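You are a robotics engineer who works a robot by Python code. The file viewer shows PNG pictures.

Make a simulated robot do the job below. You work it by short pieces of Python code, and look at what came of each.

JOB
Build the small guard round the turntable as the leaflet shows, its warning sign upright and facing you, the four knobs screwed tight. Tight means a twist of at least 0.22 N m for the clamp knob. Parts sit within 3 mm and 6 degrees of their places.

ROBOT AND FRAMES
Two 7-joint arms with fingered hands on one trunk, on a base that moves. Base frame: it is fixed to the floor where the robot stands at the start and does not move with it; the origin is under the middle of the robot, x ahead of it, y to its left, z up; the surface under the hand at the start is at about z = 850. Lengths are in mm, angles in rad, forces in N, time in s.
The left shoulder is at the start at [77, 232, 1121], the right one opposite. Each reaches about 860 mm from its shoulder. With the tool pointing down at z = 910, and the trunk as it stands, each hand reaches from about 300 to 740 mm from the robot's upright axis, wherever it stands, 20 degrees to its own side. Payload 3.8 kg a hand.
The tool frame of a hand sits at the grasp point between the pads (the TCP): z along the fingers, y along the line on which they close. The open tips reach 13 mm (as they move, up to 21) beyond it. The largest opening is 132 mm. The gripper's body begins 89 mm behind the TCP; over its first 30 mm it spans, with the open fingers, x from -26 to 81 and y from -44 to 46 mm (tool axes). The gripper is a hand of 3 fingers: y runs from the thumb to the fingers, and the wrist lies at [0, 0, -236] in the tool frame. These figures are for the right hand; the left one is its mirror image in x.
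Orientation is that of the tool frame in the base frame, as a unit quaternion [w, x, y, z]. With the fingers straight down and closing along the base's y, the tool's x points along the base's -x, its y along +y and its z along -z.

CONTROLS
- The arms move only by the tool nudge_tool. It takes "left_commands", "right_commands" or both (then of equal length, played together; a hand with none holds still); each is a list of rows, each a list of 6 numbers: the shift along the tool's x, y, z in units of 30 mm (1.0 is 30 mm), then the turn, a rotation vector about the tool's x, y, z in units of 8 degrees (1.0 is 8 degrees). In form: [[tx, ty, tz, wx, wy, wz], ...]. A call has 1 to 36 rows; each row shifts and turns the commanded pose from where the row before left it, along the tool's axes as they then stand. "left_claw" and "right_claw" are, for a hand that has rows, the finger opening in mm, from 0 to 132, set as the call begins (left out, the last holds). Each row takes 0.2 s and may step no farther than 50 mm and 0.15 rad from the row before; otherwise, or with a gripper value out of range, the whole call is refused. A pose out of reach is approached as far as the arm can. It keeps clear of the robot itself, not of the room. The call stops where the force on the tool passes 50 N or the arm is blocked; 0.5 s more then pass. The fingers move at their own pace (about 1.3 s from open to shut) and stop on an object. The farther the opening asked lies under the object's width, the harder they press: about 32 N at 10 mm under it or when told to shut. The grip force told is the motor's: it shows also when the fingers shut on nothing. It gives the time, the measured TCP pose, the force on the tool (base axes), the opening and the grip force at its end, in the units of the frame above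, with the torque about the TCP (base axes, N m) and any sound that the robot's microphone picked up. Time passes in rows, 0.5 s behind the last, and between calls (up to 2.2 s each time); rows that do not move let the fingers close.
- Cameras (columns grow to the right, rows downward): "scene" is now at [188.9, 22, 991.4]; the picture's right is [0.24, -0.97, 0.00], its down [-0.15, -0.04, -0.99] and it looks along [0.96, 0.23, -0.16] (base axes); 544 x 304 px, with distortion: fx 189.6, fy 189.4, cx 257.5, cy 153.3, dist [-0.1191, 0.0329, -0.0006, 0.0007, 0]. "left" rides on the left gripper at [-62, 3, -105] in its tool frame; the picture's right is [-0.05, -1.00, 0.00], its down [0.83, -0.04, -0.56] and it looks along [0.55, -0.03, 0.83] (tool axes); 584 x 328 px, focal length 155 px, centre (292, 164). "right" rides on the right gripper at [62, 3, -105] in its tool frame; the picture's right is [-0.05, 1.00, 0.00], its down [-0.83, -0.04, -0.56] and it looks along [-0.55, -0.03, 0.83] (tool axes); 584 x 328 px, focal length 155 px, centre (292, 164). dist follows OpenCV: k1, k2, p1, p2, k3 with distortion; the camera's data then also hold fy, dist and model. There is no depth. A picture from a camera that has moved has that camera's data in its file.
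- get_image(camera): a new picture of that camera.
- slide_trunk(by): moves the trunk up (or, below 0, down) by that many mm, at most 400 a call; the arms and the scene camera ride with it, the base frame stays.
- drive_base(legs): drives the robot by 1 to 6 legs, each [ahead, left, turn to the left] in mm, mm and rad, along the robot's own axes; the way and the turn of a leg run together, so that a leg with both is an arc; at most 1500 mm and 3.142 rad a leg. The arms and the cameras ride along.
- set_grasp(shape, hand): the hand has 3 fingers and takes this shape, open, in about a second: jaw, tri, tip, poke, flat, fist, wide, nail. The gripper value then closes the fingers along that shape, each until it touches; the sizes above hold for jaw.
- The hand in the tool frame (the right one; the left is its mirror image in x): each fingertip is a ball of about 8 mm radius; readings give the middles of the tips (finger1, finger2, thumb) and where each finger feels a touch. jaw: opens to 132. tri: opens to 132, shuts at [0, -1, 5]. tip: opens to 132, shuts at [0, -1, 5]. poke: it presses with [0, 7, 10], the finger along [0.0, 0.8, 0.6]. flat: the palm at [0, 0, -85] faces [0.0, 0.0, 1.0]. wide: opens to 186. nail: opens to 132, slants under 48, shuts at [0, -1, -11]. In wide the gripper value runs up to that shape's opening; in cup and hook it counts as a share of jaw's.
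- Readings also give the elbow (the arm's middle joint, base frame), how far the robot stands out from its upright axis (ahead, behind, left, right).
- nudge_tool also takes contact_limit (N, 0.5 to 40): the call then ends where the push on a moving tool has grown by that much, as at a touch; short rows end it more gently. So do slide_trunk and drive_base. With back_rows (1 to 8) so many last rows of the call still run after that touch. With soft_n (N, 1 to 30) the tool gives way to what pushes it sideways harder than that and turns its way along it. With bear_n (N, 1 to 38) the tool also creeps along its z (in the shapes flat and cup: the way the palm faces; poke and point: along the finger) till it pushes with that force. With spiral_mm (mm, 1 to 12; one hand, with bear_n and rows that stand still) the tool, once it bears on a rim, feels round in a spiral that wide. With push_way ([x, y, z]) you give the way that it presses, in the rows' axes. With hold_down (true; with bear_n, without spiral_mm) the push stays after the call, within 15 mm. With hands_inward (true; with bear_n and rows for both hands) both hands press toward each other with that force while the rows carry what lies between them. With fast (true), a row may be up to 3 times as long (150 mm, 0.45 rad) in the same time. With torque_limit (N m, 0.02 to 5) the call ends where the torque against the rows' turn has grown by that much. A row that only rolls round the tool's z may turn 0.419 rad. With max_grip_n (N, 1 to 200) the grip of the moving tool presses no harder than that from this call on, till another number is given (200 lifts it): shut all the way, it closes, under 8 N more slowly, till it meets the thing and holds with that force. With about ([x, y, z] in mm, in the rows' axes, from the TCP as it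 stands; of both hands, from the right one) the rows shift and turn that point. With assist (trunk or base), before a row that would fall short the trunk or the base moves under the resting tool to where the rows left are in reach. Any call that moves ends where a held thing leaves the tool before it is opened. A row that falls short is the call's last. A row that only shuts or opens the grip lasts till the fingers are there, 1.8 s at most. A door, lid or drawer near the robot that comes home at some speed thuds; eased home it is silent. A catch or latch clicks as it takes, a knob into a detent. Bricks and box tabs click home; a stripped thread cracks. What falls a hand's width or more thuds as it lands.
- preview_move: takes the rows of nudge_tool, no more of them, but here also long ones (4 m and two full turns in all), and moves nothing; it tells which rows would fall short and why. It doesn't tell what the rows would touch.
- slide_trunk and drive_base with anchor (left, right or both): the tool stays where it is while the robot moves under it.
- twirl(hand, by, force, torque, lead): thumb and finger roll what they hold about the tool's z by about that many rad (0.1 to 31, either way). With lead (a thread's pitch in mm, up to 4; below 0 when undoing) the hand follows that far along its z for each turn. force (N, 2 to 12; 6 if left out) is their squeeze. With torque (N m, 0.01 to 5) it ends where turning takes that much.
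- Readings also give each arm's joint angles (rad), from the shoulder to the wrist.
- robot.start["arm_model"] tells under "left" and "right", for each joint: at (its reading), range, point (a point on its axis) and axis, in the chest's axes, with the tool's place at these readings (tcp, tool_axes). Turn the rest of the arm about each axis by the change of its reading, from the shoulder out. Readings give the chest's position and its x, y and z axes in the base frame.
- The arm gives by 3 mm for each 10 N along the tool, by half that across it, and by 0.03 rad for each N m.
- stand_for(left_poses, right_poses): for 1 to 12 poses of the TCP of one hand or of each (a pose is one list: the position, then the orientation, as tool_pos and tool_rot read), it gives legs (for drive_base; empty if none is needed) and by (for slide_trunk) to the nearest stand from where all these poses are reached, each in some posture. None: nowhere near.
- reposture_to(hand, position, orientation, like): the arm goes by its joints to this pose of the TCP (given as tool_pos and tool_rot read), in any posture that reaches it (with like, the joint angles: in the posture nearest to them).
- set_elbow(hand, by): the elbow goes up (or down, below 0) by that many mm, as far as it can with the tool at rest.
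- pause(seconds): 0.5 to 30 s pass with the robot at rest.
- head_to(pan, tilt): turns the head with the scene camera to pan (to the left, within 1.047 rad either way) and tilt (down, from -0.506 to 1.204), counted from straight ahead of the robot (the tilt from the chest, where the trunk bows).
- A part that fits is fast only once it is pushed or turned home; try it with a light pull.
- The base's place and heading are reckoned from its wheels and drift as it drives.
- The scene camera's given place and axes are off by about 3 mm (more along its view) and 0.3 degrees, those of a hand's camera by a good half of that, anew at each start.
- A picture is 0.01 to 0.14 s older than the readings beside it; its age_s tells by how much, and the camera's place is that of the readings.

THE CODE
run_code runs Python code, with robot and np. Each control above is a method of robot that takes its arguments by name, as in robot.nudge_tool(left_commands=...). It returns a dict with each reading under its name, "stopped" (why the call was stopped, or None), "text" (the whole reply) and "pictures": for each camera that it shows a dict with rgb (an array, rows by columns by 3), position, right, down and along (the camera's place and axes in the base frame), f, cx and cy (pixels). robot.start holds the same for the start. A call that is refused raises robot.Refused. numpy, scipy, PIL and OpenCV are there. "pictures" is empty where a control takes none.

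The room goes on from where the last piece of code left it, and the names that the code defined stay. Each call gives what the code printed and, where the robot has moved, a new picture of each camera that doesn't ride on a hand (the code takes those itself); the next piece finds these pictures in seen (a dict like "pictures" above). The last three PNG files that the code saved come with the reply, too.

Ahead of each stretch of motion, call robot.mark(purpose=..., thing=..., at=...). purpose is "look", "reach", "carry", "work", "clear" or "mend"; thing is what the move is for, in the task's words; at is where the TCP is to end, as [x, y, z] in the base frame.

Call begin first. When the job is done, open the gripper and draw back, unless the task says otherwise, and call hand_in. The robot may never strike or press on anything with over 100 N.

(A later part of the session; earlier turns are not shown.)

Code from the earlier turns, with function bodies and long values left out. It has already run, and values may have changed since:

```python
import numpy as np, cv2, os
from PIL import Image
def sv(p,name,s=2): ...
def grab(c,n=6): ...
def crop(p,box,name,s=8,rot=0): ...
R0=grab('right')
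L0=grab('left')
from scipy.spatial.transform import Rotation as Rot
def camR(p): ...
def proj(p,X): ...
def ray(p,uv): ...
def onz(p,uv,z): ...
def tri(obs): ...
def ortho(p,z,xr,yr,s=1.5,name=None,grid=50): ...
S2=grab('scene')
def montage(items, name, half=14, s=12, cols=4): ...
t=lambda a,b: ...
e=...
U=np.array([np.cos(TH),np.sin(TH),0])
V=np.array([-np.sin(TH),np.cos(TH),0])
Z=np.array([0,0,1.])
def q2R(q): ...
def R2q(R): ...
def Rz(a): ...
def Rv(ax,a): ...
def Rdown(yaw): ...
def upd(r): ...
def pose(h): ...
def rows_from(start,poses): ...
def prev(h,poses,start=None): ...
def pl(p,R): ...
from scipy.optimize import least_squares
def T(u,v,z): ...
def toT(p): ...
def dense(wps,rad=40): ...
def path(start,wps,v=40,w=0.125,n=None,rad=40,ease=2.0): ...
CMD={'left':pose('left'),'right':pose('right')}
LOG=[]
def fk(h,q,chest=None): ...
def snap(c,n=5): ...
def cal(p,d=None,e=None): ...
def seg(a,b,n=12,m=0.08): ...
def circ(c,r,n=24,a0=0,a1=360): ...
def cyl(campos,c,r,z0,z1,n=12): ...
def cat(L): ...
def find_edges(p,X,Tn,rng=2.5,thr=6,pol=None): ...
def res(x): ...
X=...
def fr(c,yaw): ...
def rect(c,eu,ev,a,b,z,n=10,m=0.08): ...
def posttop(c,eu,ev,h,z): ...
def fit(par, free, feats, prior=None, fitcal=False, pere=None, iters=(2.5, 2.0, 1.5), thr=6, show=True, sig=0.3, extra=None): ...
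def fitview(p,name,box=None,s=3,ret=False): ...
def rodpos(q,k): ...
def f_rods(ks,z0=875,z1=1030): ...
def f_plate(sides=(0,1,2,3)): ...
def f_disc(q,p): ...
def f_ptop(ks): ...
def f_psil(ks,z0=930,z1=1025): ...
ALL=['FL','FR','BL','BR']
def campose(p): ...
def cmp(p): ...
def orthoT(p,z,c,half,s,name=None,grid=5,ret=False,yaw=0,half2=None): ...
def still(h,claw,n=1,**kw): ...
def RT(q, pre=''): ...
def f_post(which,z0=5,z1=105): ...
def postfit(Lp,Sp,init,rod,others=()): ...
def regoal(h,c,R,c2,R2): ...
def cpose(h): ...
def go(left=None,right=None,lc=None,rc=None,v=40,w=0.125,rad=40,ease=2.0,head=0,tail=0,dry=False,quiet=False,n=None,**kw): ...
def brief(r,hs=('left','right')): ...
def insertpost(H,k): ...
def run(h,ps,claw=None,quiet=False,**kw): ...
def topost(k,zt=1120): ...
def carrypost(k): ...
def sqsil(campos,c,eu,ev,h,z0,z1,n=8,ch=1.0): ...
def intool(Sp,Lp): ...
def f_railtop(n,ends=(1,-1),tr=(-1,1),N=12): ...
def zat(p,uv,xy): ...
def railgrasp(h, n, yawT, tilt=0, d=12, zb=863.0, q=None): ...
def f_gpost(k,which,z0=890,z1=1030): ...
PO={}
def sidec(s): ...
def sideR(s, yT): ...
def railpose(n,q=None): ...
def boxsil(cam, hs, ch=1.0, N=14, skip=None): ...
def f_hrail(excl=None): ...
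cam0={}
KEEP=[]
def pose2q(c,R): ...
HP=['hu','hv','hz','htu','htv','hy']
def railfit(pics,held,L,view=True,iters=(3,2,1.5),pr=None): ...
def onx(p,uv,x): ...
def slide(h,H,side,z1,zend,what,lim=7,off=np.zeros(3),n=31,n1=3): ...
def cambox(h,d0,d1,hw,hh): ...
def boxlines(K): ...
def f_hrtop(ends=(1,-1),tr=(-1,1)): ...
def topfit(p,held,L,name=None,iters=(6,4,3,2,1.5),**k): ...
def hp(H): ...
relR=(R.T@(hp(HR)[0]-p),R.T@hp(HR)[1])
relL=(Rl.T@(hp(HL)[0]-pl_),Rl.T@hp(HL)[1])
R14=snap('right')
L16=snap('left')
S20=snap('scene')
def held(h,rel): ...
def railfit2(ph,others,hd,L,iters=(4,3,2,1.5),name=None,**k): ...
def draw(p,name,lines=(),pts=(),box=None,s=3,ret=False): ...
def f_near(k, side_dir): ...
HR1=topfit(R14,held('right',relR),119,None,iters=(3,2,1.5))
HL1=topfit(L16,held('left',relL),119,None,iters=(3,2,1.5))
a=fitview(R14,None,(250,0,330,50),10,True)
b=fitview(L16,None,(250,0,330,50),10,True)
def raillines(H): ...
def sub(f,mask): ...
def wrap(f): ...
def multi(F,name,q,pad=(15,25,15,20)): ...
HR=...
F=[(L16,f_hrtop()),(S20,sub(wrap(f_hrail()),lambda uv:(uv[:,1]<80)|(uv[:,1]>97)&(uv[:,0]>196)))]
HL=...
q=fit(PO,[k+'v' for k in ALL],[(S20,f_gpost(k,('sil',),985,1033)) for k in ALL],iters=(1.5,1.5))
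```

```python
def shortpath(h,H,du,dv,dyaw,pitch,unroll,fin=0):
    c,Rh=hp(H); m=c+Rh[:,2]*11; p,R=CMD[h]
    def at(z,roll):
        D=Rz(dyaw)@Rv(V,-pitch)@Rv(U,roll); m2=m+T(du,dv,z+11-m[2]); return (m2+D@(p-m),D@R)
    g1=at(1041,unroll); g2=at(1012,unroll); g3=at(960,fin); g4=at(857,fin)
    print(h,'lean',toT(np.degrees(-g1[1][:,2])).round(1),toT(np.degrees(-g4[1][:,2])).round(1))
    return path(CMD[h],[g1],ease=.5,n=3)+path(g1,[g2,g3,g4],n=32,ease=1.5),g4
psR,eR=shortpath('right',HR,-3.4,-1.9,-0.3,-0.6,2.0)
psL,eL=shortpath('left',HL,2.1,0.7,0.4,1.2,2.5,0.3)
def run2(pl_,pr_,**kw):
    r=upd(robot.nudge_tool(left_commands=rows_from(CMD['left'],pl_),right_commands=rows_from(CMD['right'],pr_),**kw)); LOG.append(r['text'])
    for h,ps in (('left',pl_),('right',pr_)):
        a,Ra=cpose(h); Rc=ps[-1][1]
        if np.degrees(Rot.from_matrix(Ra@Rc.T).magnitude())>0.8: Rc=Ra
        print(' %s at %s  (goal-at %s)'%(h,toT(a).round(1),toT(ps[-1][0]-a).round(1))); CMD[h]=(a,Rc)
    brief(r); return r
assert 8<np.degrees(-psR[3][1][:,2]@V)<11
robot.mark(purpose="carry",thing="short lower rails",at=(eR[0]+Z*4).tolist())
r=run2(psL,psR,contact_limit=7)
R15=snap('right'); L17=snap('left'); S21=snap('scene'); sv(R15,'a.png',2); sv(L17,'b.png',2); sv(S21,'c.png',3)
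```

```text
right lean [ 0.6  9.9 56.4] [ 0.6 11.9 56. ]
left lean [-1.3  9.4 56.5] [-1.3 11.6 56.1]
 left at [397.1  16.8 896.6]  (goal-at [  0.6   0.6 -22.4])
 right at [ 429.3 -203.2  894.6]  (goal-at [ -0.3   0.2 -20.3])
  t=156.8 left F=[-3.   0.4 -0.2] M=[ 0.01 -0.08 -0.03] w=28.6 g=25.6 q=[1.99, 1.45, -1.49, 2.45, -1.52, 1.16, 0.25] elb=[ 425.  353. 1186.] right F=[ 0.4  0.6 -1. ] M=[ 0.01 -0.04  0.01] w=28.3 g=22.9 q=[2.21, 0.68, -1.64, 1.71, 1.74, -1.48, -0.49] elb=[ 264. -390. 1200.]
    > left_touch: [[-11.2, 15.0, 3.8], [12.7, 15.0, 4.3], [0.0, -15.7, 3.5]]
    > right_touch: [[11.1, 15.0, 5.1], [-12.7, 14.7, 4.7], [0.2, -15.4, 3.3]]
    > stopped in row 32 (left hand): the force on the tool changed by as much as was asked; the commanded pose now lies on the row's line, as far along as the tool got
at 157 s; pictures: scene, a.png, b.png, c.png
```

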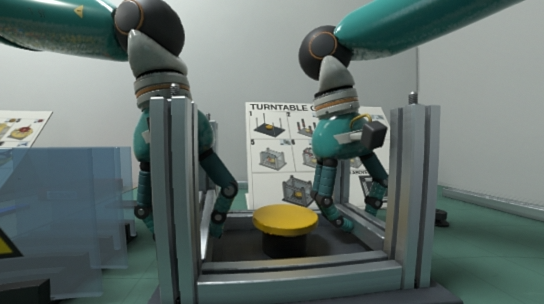

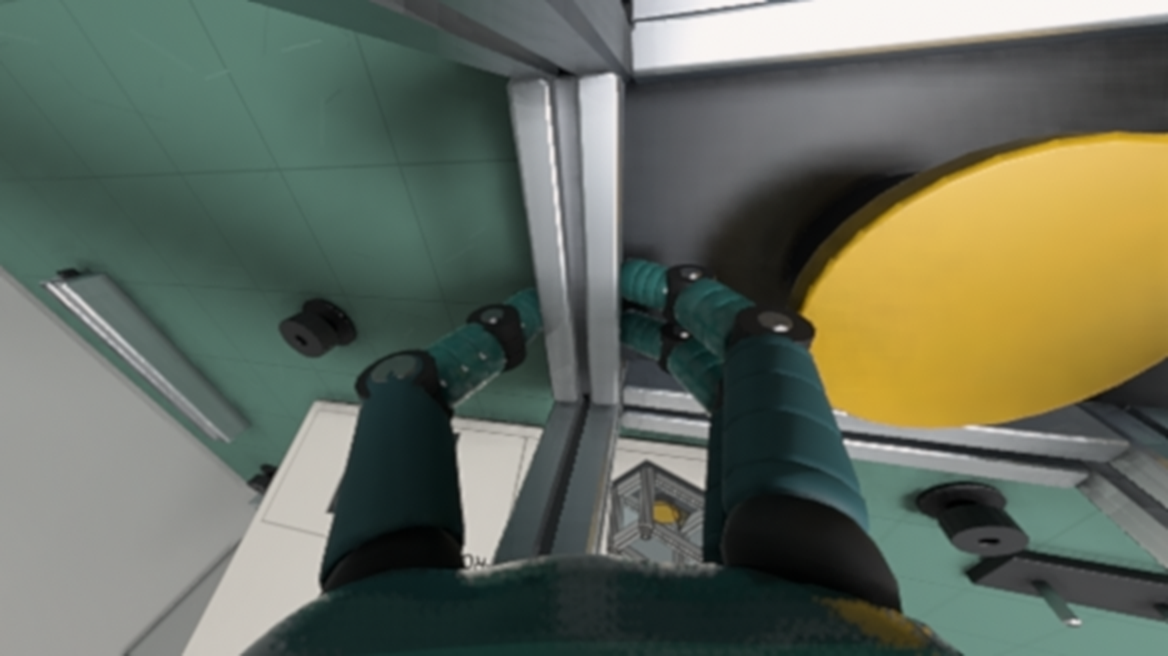

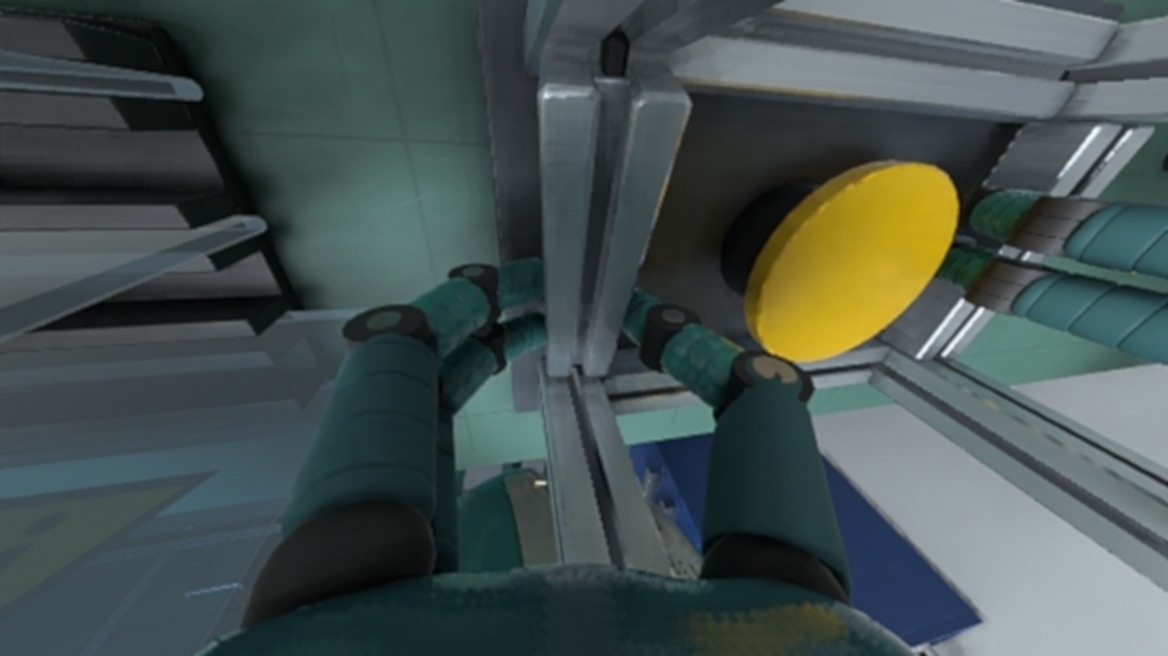

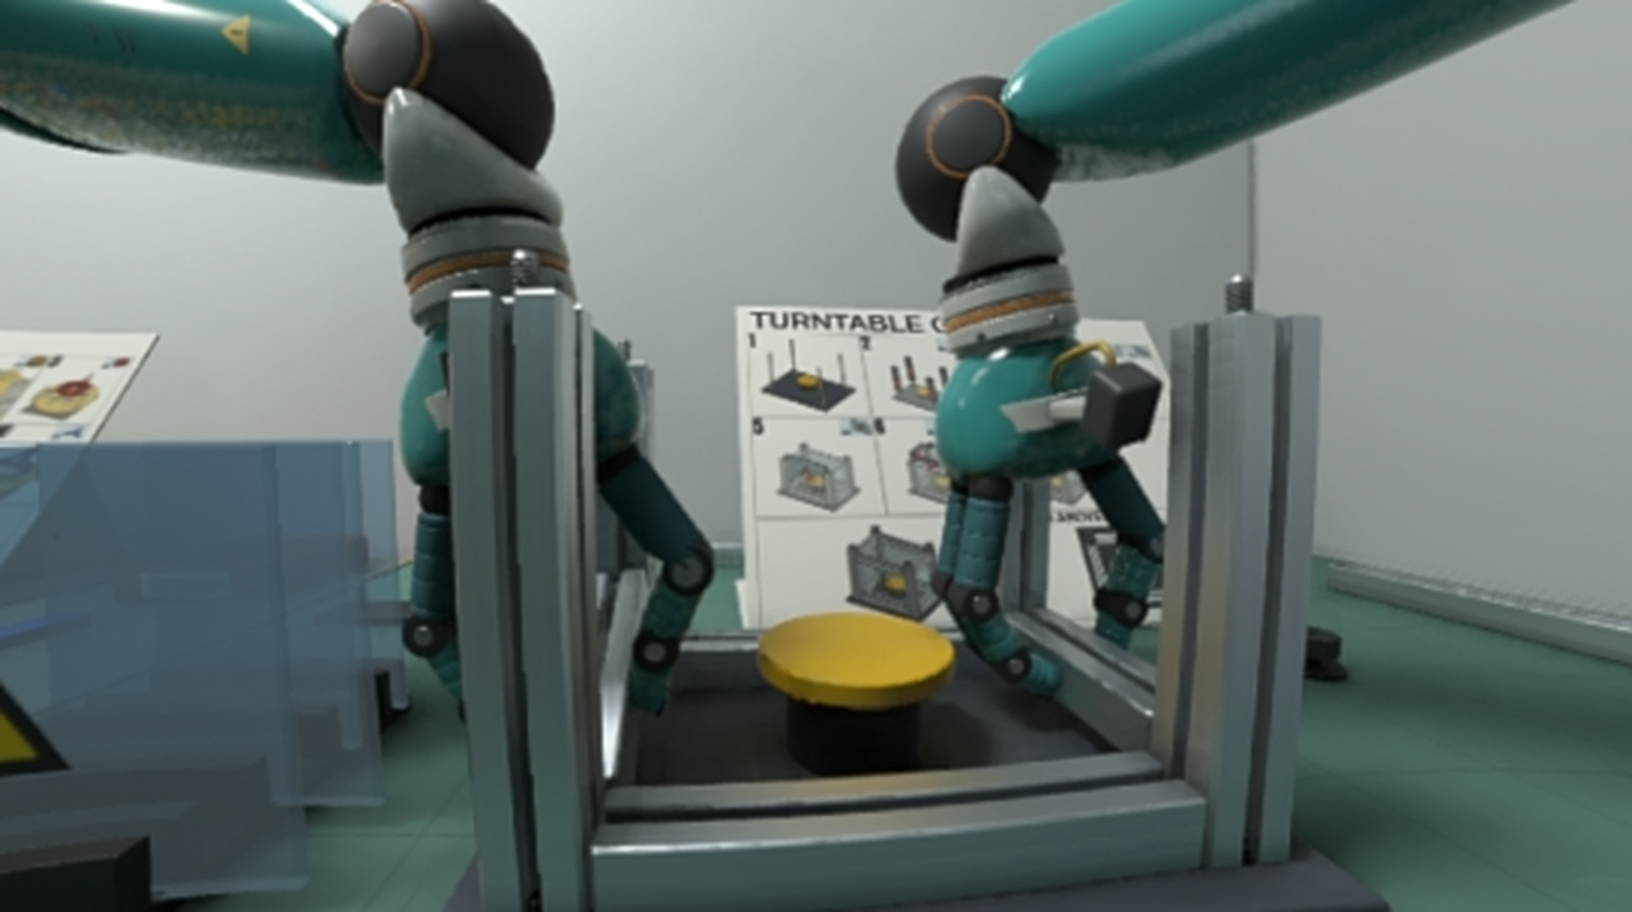

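```python
def pnp(p,uvs,Xs,q0,others=()):
    pc=cal(p)
    def res(x):
        q=dict(zip(HP,x)); c,R=hp(q); r=list((proj(pc,np.array(Xs)@R.T+c)-np.array(uvs)).ravel())
        for po,uv,X in others: r+=list(proj(cal(po),R@np.array(X)+c)-np.array(uv))
        return np.array(r)
    s_=least_squares(res,[q0[k] for k in HP]); print(np.round(s_.x,1),np.abs(s_.fun).max().round(2)); return dict(zip(HP,s_.x))
q=pnp(L17,np.array([(540,87),(692,94),(548,376),(607,376)])/2,[(59,14.5,22),(59,-14.5,22),(-59,14.5,22),(-59,-14.5,22)],dict(hu=413,hv=17,hz=880,htu=-15,htv=0,hy=0))
HL=topfit(L17,hp(q),119,None,iters=(2,1.5)); fitview(L17,'a.png',(240,0,370,220),4.5)
c,R=hp(HL)
for nm,X in (('back end bottom',(59.5,0,0)),('back end top',(59.5,0,22)),('back tongue tip',(66,0,11)),('front bottom',(-59.5,0,0)),('front top',(-59.5,0,22)),('front tongue',(-66,0,11))): print(nm,toT(c+R@np.array(X)).round(1))
draw(cal(S21),'b.png',raillines(HL),box=(140,160,260,304),s=7)
```

```text
[417.3  15.2 888.3 -22.5   4.8   2.2] 0.67
hu=417.27(0.08) hv=14.81(0.20) hz=888.33(0.21) htu=-22.35(0.14) htv=6.94(0.51) hy=1.74(0.12)
med|res|px [(51, 0.14)]
back end bottom [472.3  18.  910.7]
back end top [464.   20.6 930.9]
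back tongue tip [474.2  19.6 923.2]
front bottom [362.2  11.6 866. ]
front top [353.9  14.2 886.2]
front tongue [352.   12.6 873.6]
at 157 s; pictures: a.png, b.png
```

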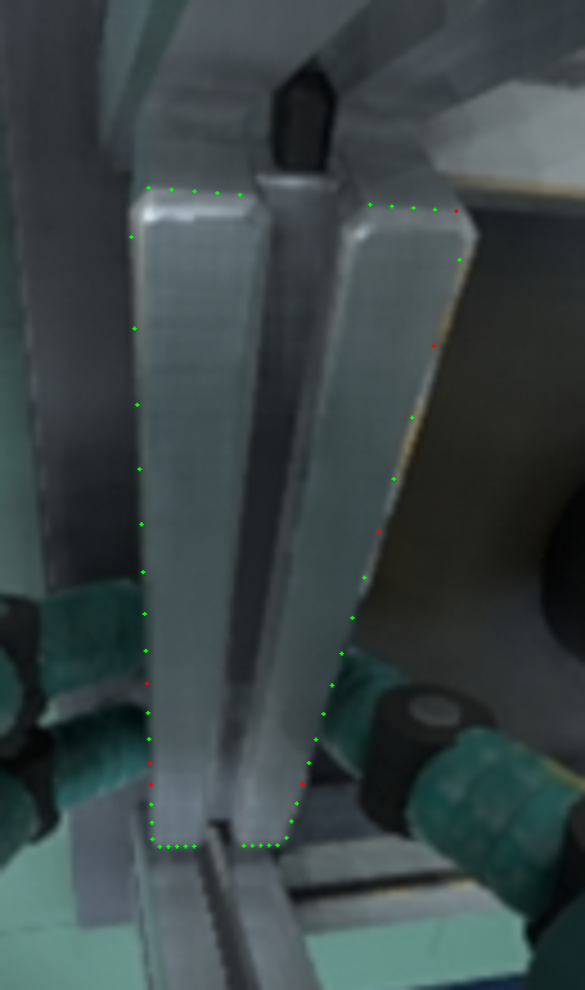

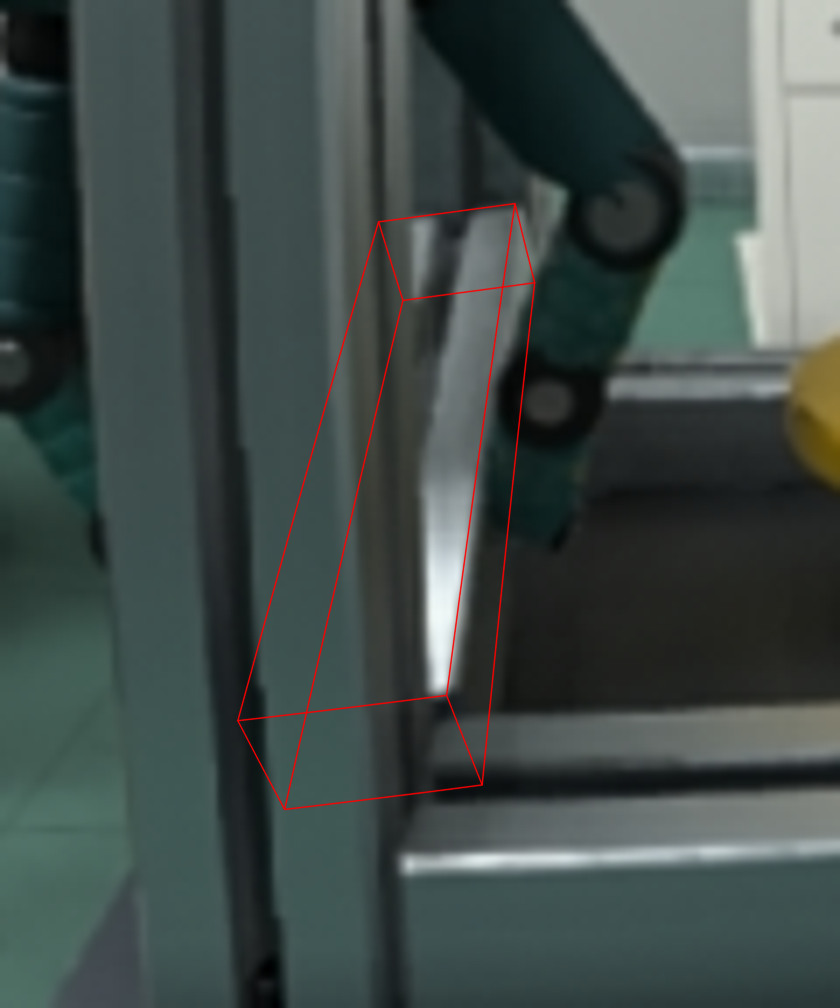

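```python
robot.mark(purpose="carry",thing="lower right rail",at=(eR[0]+Z*4).tolist())
r=go(right=[eR],v=4,ease=1,contact_limit=7)
p,R=CMD['left']
robot.mark(purpose="mend",thing="lower left rail",at=(p-Z*17).tolist())
r=go(left=[(p-Z*21-U*0.7,R)],v=2,ease=1,contact_limit=16)
R16=snap('right'); L18=snap('left'); S22=snap('scene'); sv(R16,'a.png',2); sv(L18,'b.png',2); sv(S22,'c.png',2)
```

```text
right at [ 428.9 -203.5  880.8]  (goal-at [ 0.1  0.6 -6.5], rot [ 0.15  0.08 -0.04])
  t=158.9 right F=[-0.7 -0.2  1.3] M=[ 0.01 -0.    0.  ] w=28.1 g=23.3 q=[2.18, 0.67, -1.65, 1.71, 1.71, -1.46, -0.48] elb=[ 268. -391. 1191.]
    > left_touch: [[-11.3, 15.2, 4.6], [11.7, 15.1, 4.1], [-0.3, -16.5, 2.9]]
    > right_touch: [[11.1, 14.0, 4.5], [-13.1, 14.2, 4.7], [-0.7, -17.8, 3.1]]
    > stopped in row 7 (right hand): the force on the tool changed by as much as was asked; the commanded pose now lies on the row's line, as far along as the tool got
 left at [398.5  15.7 896. ]  (goal-at [ -2.1   1.1 -20.4], rot [0.17 0.45 0.2 ])
  t=160.7 left F=[-4.5  0.5  2.8] M=[0.11 0.02 0.01] w=29.3 g=27.5 q=[1.98, 1.45, -1.48, 2.45, -1.53, 1.16, 0.26] elb=[ 427.  355. 1186.]
    > left_touch: [[-11.7, 14.3, 4.2], [12.0, 15.5, 4.2], [0.4, -15.5, 2.3]]
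    > right_touch: [[12.2, 14.7, 3.8], [-12.7, 14.3, 5.2], [-0.1, -16.2, 3.2]]
    > stopped in row 6 (left hand): the force on the tool changed by as much as was asked; the commanded pose now lies on the row's line, as far along as the tool got
at 161 s; pictures: scene, a.png, b.png, c.png
```

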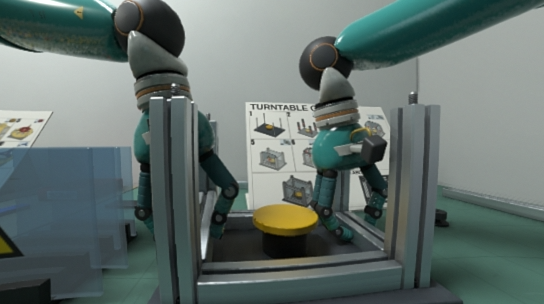

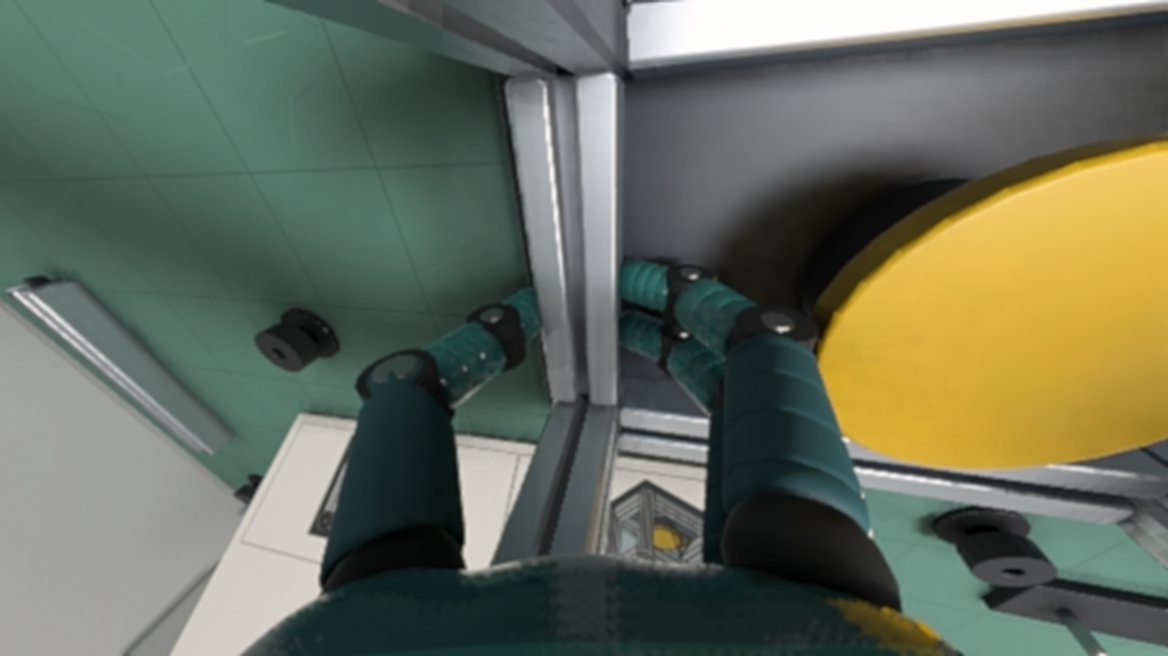

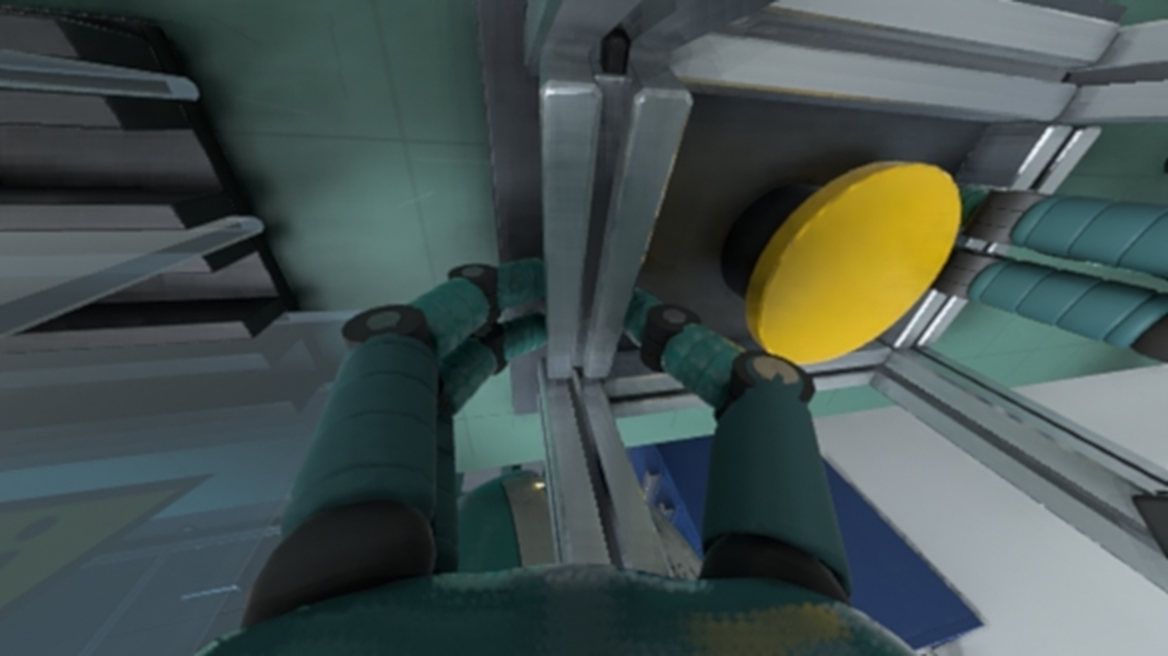

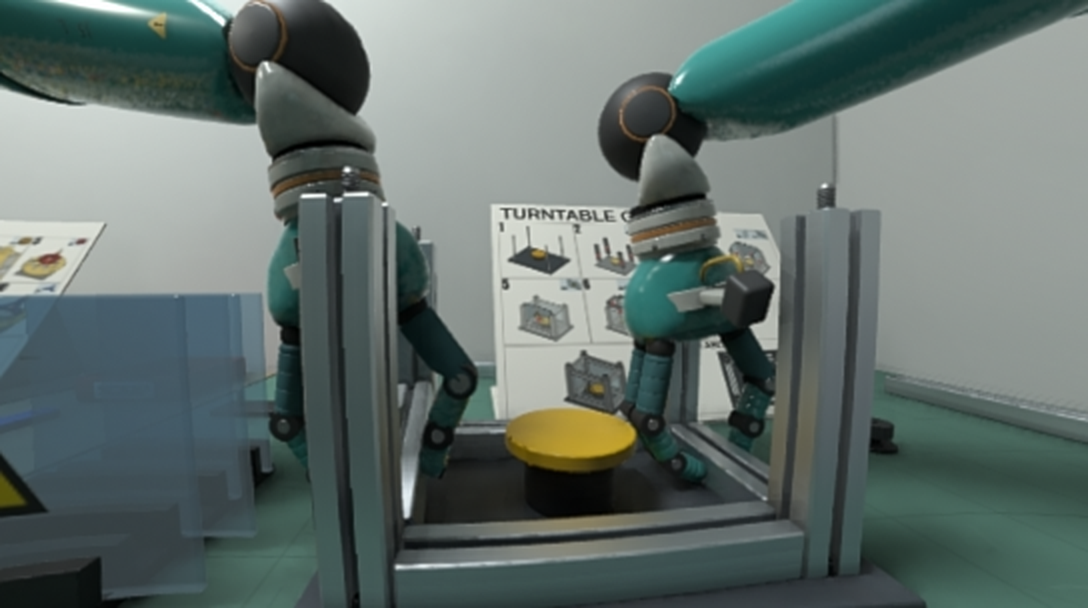

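```python
robot.mark(purpose="mend",thing="lower left rail",at=CMD['left'][0].tolist())
r=upd(robot.nudge_tool(left_commands=[[0.]*6]*2,right_commands=[[0.]*6]*2,left_claw=35.,right_claw=35.)); brief(r)
R17=snap('right'); L19=snap('left'); sv(R17,'a.png',2); sv(L19,'b.png',2)
```

```text
t=162.0 left F=[0.  0.3 0.2] M=[ 0.03  0.02 -0.01] w=33.9 g=0.1 q=[1.98, 1.45, -1.48, 2.46, -1.53, 1.16, 0.26] elb=[ 428.  355. 1187.] right F=[-0.1  1.  -0.3] M=[ 0.02 -0.02 -0.03] w=34.7 g=0.1 q=[2.18, 0.68, -1.65, 1.71, 1.71, -1.46, -0.48] elb=[ 267. -394. 1189.]
    > left_mean force: [-0.6, -0.02, 0.43]
    > right_mean force: [-0.75, 1.03, 0.86]
    > right_touch: [-, [-13.4, 17.8, 9.0], -]
at 162 s; pictures: scene, a.png, b.png
```

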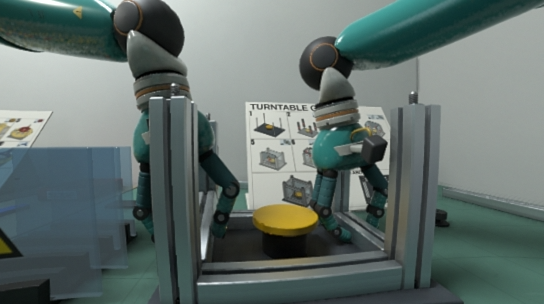

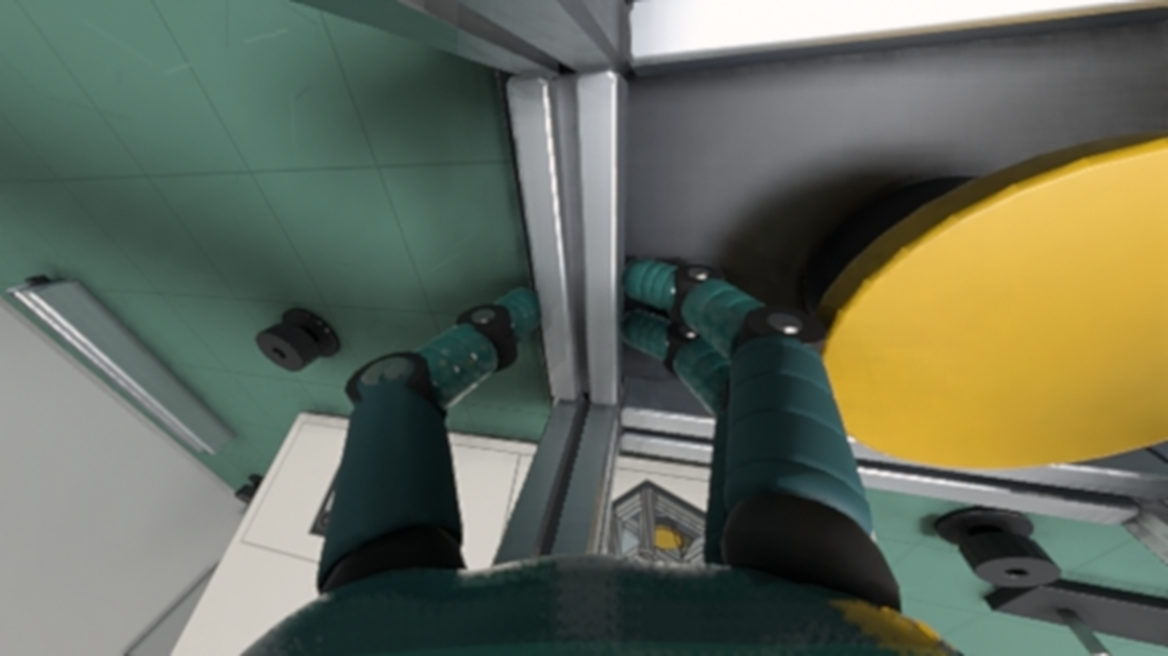

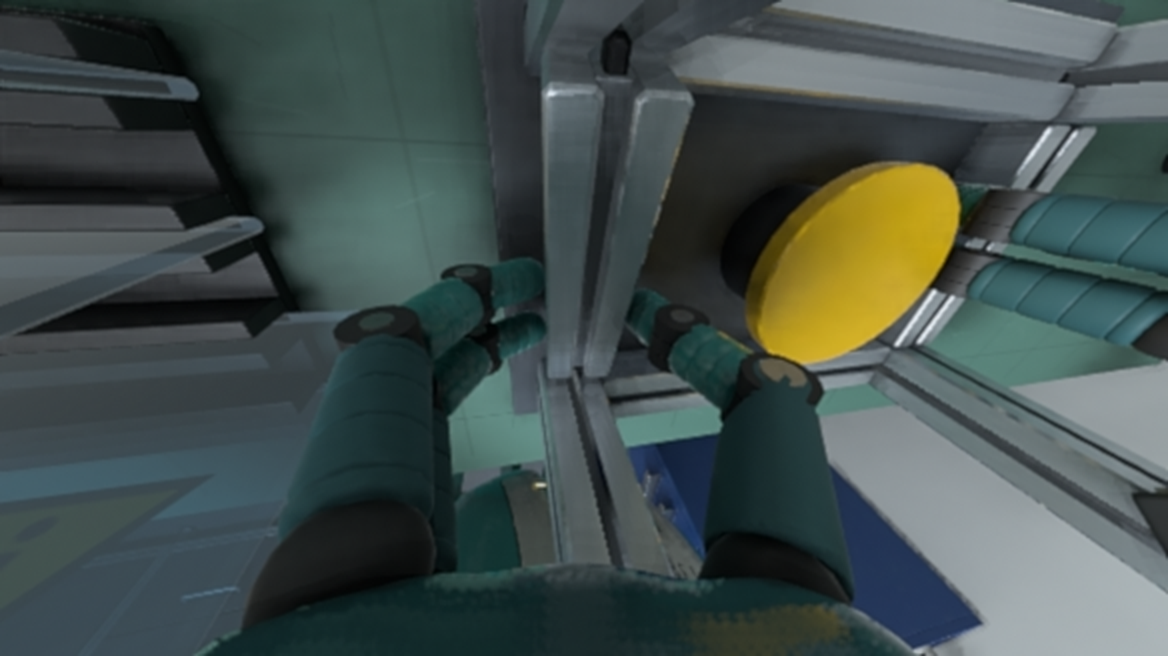

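```python
HR=topfit(R17,(sidec('R')+Z*861.5,sideR('R',0)),119,None,iters=(3,2,1.5))
HL=topfit(L19,hp(HL),119,None,iters=(2,1.5))
p,R=CMD['right']
park=(T(380,-400,1120),Rdown(15))
robot.mark(purpose="clear",thing="lower right rail",at=park[0].tolist())
r=go(right=[(p+Z*30+V*0.7,R,10),(p+Z*(1120-p[2]),R,40),park],rc=37,ease=2.5)
c,Rr=hp(HL); m=c+Rr@[16,0,11]
p,R=CMD['left']; R2_=Rv(U,-2.3)@R
g=(m-R2_[:,2]*4.0+R2_[:,1]*0.0,R2_); print(toT(g[0]),toT(np.degrees(-R2_[:,2])))
robot.mark(purpose="mend",thing="lower left rail",at=g[0].tolist())
r=go(left=[g],lc=42,v=6,ease=1,head=1,contact_limit=5)
L20=snap('left'); sv(L20,'a.png',2)
```

```text
hu=414.93(0.08) hv=-205.53(0.37) hz=862.91(0.27) htu=-2.91(0.44) htv=3.64(0.88) hy=0.80(0.11)
med|res|px [(48, 0.21)]
hu=419.00(0.13) hv=15.55(0.22) hz=892.73(0.38) htu=-25.62(0.23) htv=6.38(0.52) hy=3.80(0.16)
med|res|px [(40, 0.15)]
 right at [ 379.6 -400.7 1120.4]  (goal-at [ 0.4  0.7 -0.4], rot [0.02 0.13 0.02])
  t=165.2 right F=[-0.9  0.2  0.1] M=[-0.02 -0.02  0.04] w=37.0 g=0.0 q=[2.37, 1.29, -1.42, 1.56, 2.02, -1.84, -0.98] elb=[ 115. -507. 1261.]
    > left_touch: [-, -, [-0.1, -15.7, 2.1]]
[428.58018802  19.14056353 913.23308064] [-1.3236612  13.85141051 55.58050646]
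 left at [429.   19.3 912.2]  (goal-at [-0.4 -0.1  1. ], rot [-0.07  0.18  0.33])
  t=167.6 left F=[-1.1  0.3  0.5] M=[-0.04 -0.02 -0.01] w=42.1 g=0.1 q=[1.97, 1.51, -1.45, 2.37, -1.45, 1.15, 0.09] elb=[ 414.  373. 1190.]
at 168 s; pictures: scene, a.png
```

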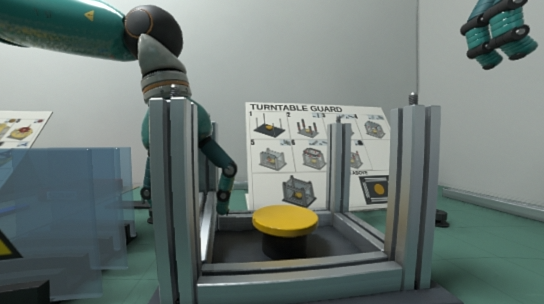

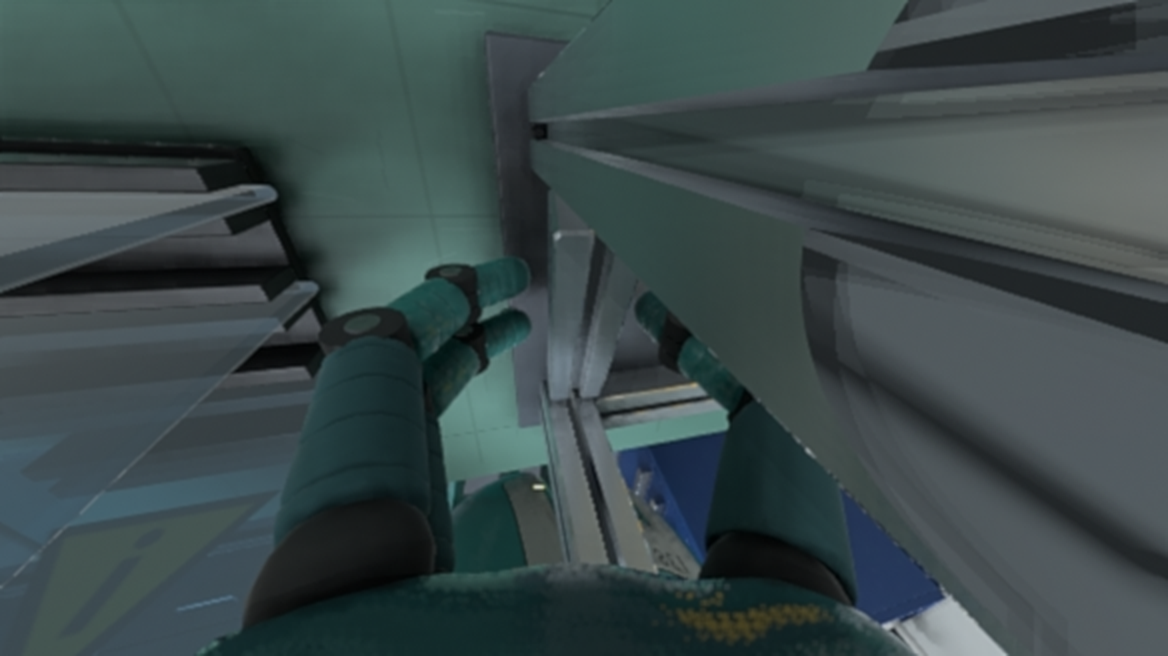

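```python
S23=snap('scene')
Hs=dict(hu=417.27,hv=14.81,hz=888.33,htu=-22.35,htv=6.94,hy=1.74,hL=119); Hf=dict(pose2q(sidec('L')+Z*861.5,sideR('L',0)),hL=119)
top=lambda H,col:[(raillines(H)[1],col)]
draw(cal(L20),'a.png',top(Hs,(255,0,0))+top(Hf,(0,255,0)),box=(230,70,370,230),s=6)
draw(cal(S23),'b.png',top(Hs,(255,0,0))+top(Hf,(0,255,0)),box=(170,170,420,304),s=6)
draw(cal(L19),'c.png',top(Hs,(255,0,0))+top(Hf,(0,255,0)),box=(230,0,370,230),s=4)
```

```text
at 168 s; pictures: a.png, b.png, c.png
```

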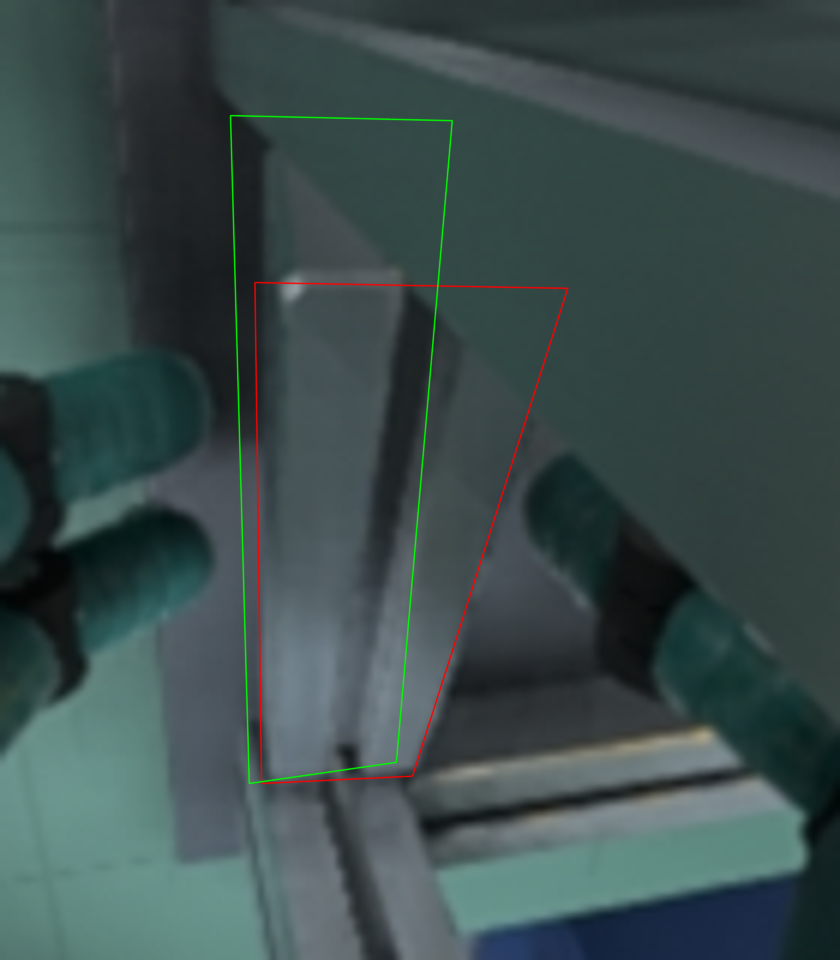

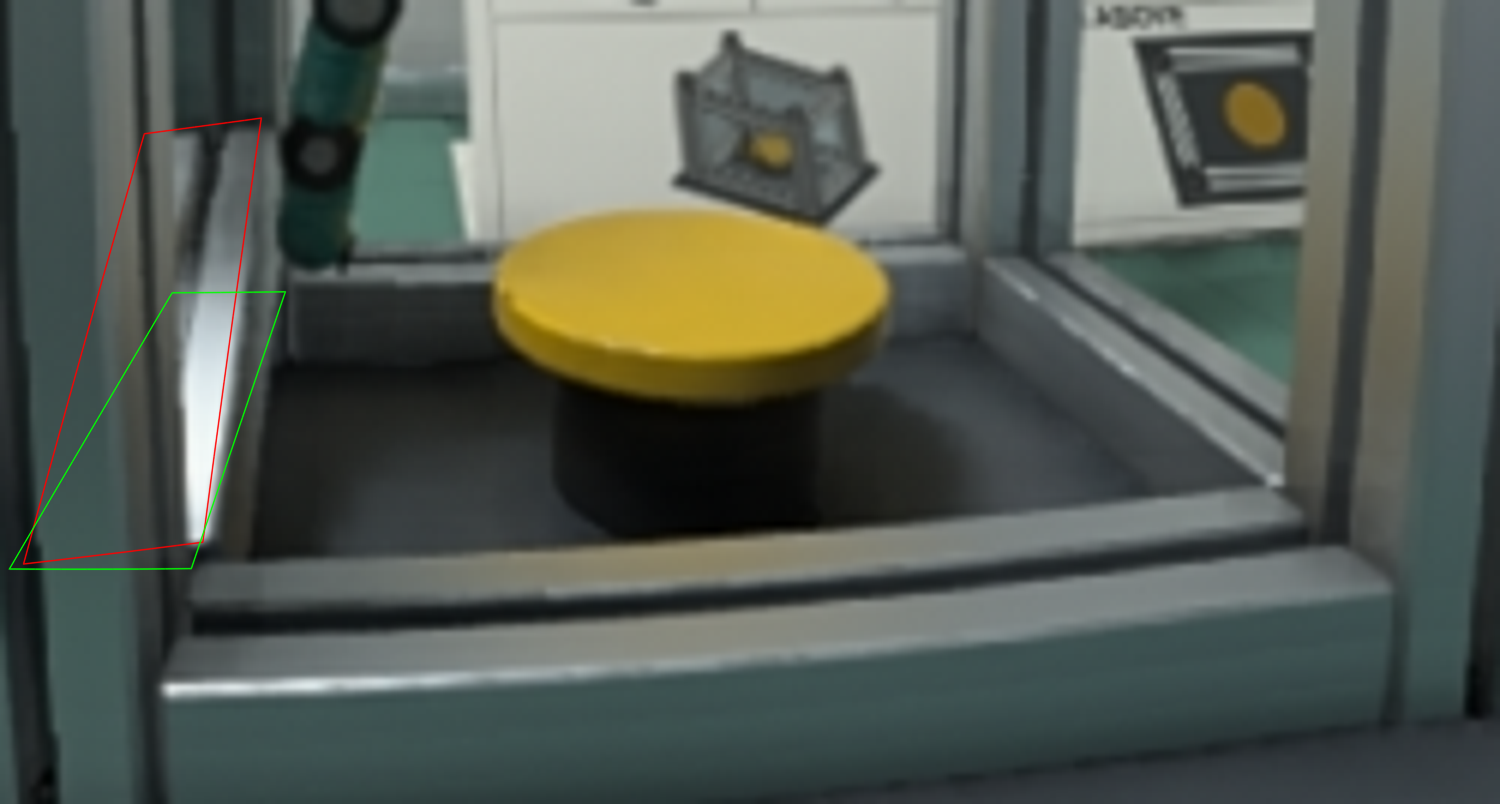

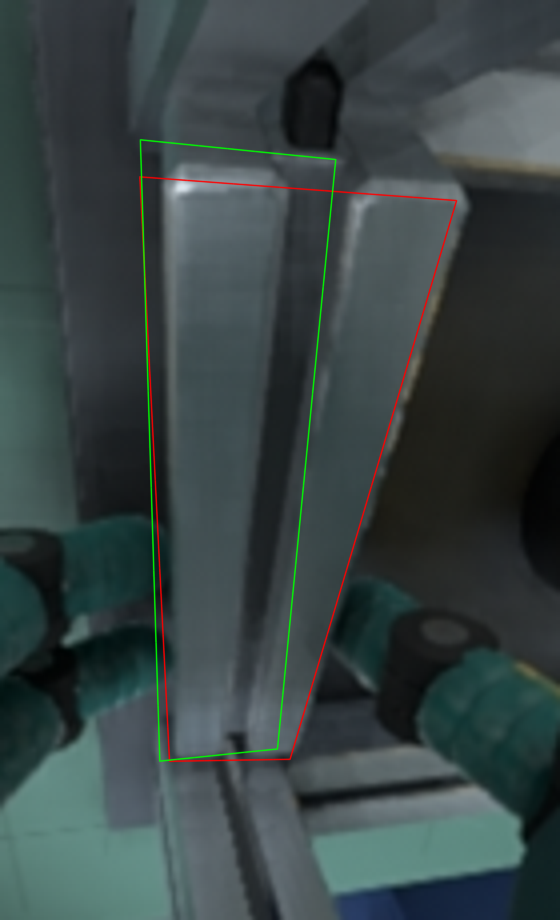

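```python
p,R=CMD['left']
r=go(left=[(p-Z*4-V*2.2,R)],v=3,ease=.5,n=2,lc=42)
r=still('left',14)
p,R=CMD['left']
robot.mark(purpose="mend",thing="lower left rail",at=(p+Z*30).tolist())
r=go(left=[(p+Z*30,R)],v=3,ease=1,contact_limit=18)
L21=snap('left'); sv(L21,'a.png',2)
```

```text
left at [429.   17.6 906.7]  (goal-at [-0.  -0.5  1.5], rot [-0.06  0.22  0.41])
  t=168.3 left F=[0.5 0.5 0.7] M=[-0.01 -0.02 -0.03] w=42.1 g=0.1 q=[1.96, 1.5, -1.46, 2.37, -1.47, 1.14, 0.1] elb=[ 421.  368. 1188.]
  t=169.4 left F=[ 0.1 -3.5  0.4] M=[ 0.06 -0.   -0.05] w=27.8 g=32.2 q=[1.96, 1.5, -1.46, 2.37, -1.47, 1.14, 0.1] elb=[ 418.  367. 1186.]
    > left_mean force: [0.59, -0.79, 0.18]
    > left_touch: [[-10.8, 15.1, 4.9], [11.6, 15.9, 4.7], [-0.5, -15.6, 2.4]]
    > right_mean force: [-0.35, -0.1, 0.15]
   tips [[-12.0, 19.8, 4.0], [12.1, 21.0, 4.3], [0.5, -20.0, 2.2]]
 left at [428.7  16.6 936.1]  (goal-at [0.3 1.  0.6], rot [-0.24  0.18  0.41])
  t=172.2 left F=[-0.7 -1.  -1.8] M=[-0.01 -0.02 -0.02] w=27.8 g=32.3 q=[2.01, 1.52, -1.41, 2.35, -1.38, 1.2, 0.08] elb=[ 413.  370. 1200.]
    > left_touch: [[-10.7, 15.5, 5.3], [12.2, 16.5, 5.4], [0.3, -14.9, 2.7]]
at 172 s; pictures: scene, a.png
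```

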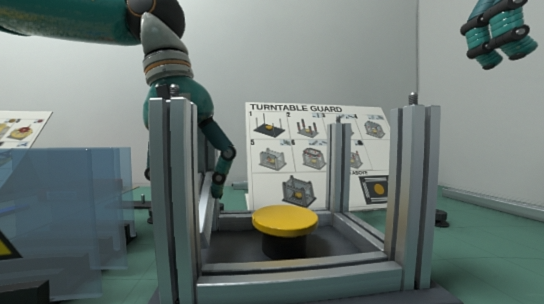

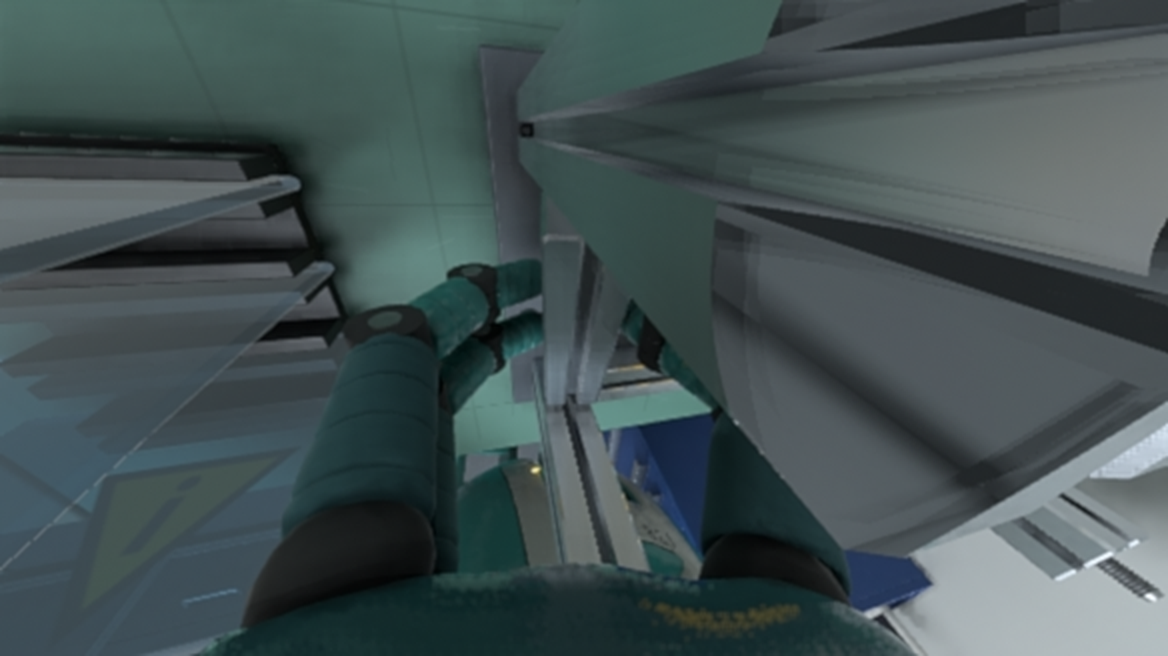

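```python
p,R=CMD['left']
robot.mark(purpose="mend",thing="lower left rail",at=(p+Z*175).tolist())
r=go(left=[(p+Z*175+V*0.5,R)],v=6,ease=1,contact_limit=5)
L22=snap('left'); S24=snap('scene')
rel0=(np.array(R.T@(hp(Hs)[0]-T(428.7,16.6,906.7))),R.T@hp(Hs)[1])
HL=topfit(L22,held('left',rel0),119,None,iters=(6,5,4,3,2,1.5)); fitview(L22,'a.png',s=2); draw(cal(S24),'b.png',raillines(HL),box=(130,0,290,140),s=6)
```

```text
left at [ 427.6   18.  1113. ]  (goal-at [ 1.1 -0.9 -1.9], rot [-0.11  0.25  0.34])
  t=179.7 left F=[-0.3 -0.2 -0.3] M=[-0.01  0.    0.06] w=26.9 g=31.7 q=[2.37, 1.5, -1.25, 2.08, -0.97, 1.57, 0.0] elb=[ 397.  357. 1253.]
    > left_touch: [[-11.0, 16.7, 5.3], [11.7, 15.3, 4.7], [-0.4, -15.4, 2.8]]
hu=414.97(0.25) hv=15.24(0.27) hz=1092.88(0.36) htu=-22.12(0.16) htv=5.97(0.57) hy=1.74(0.14)
med|res|px [(52, 0.26)]
at 180 s; pictures: scene, a.png, b.png
```

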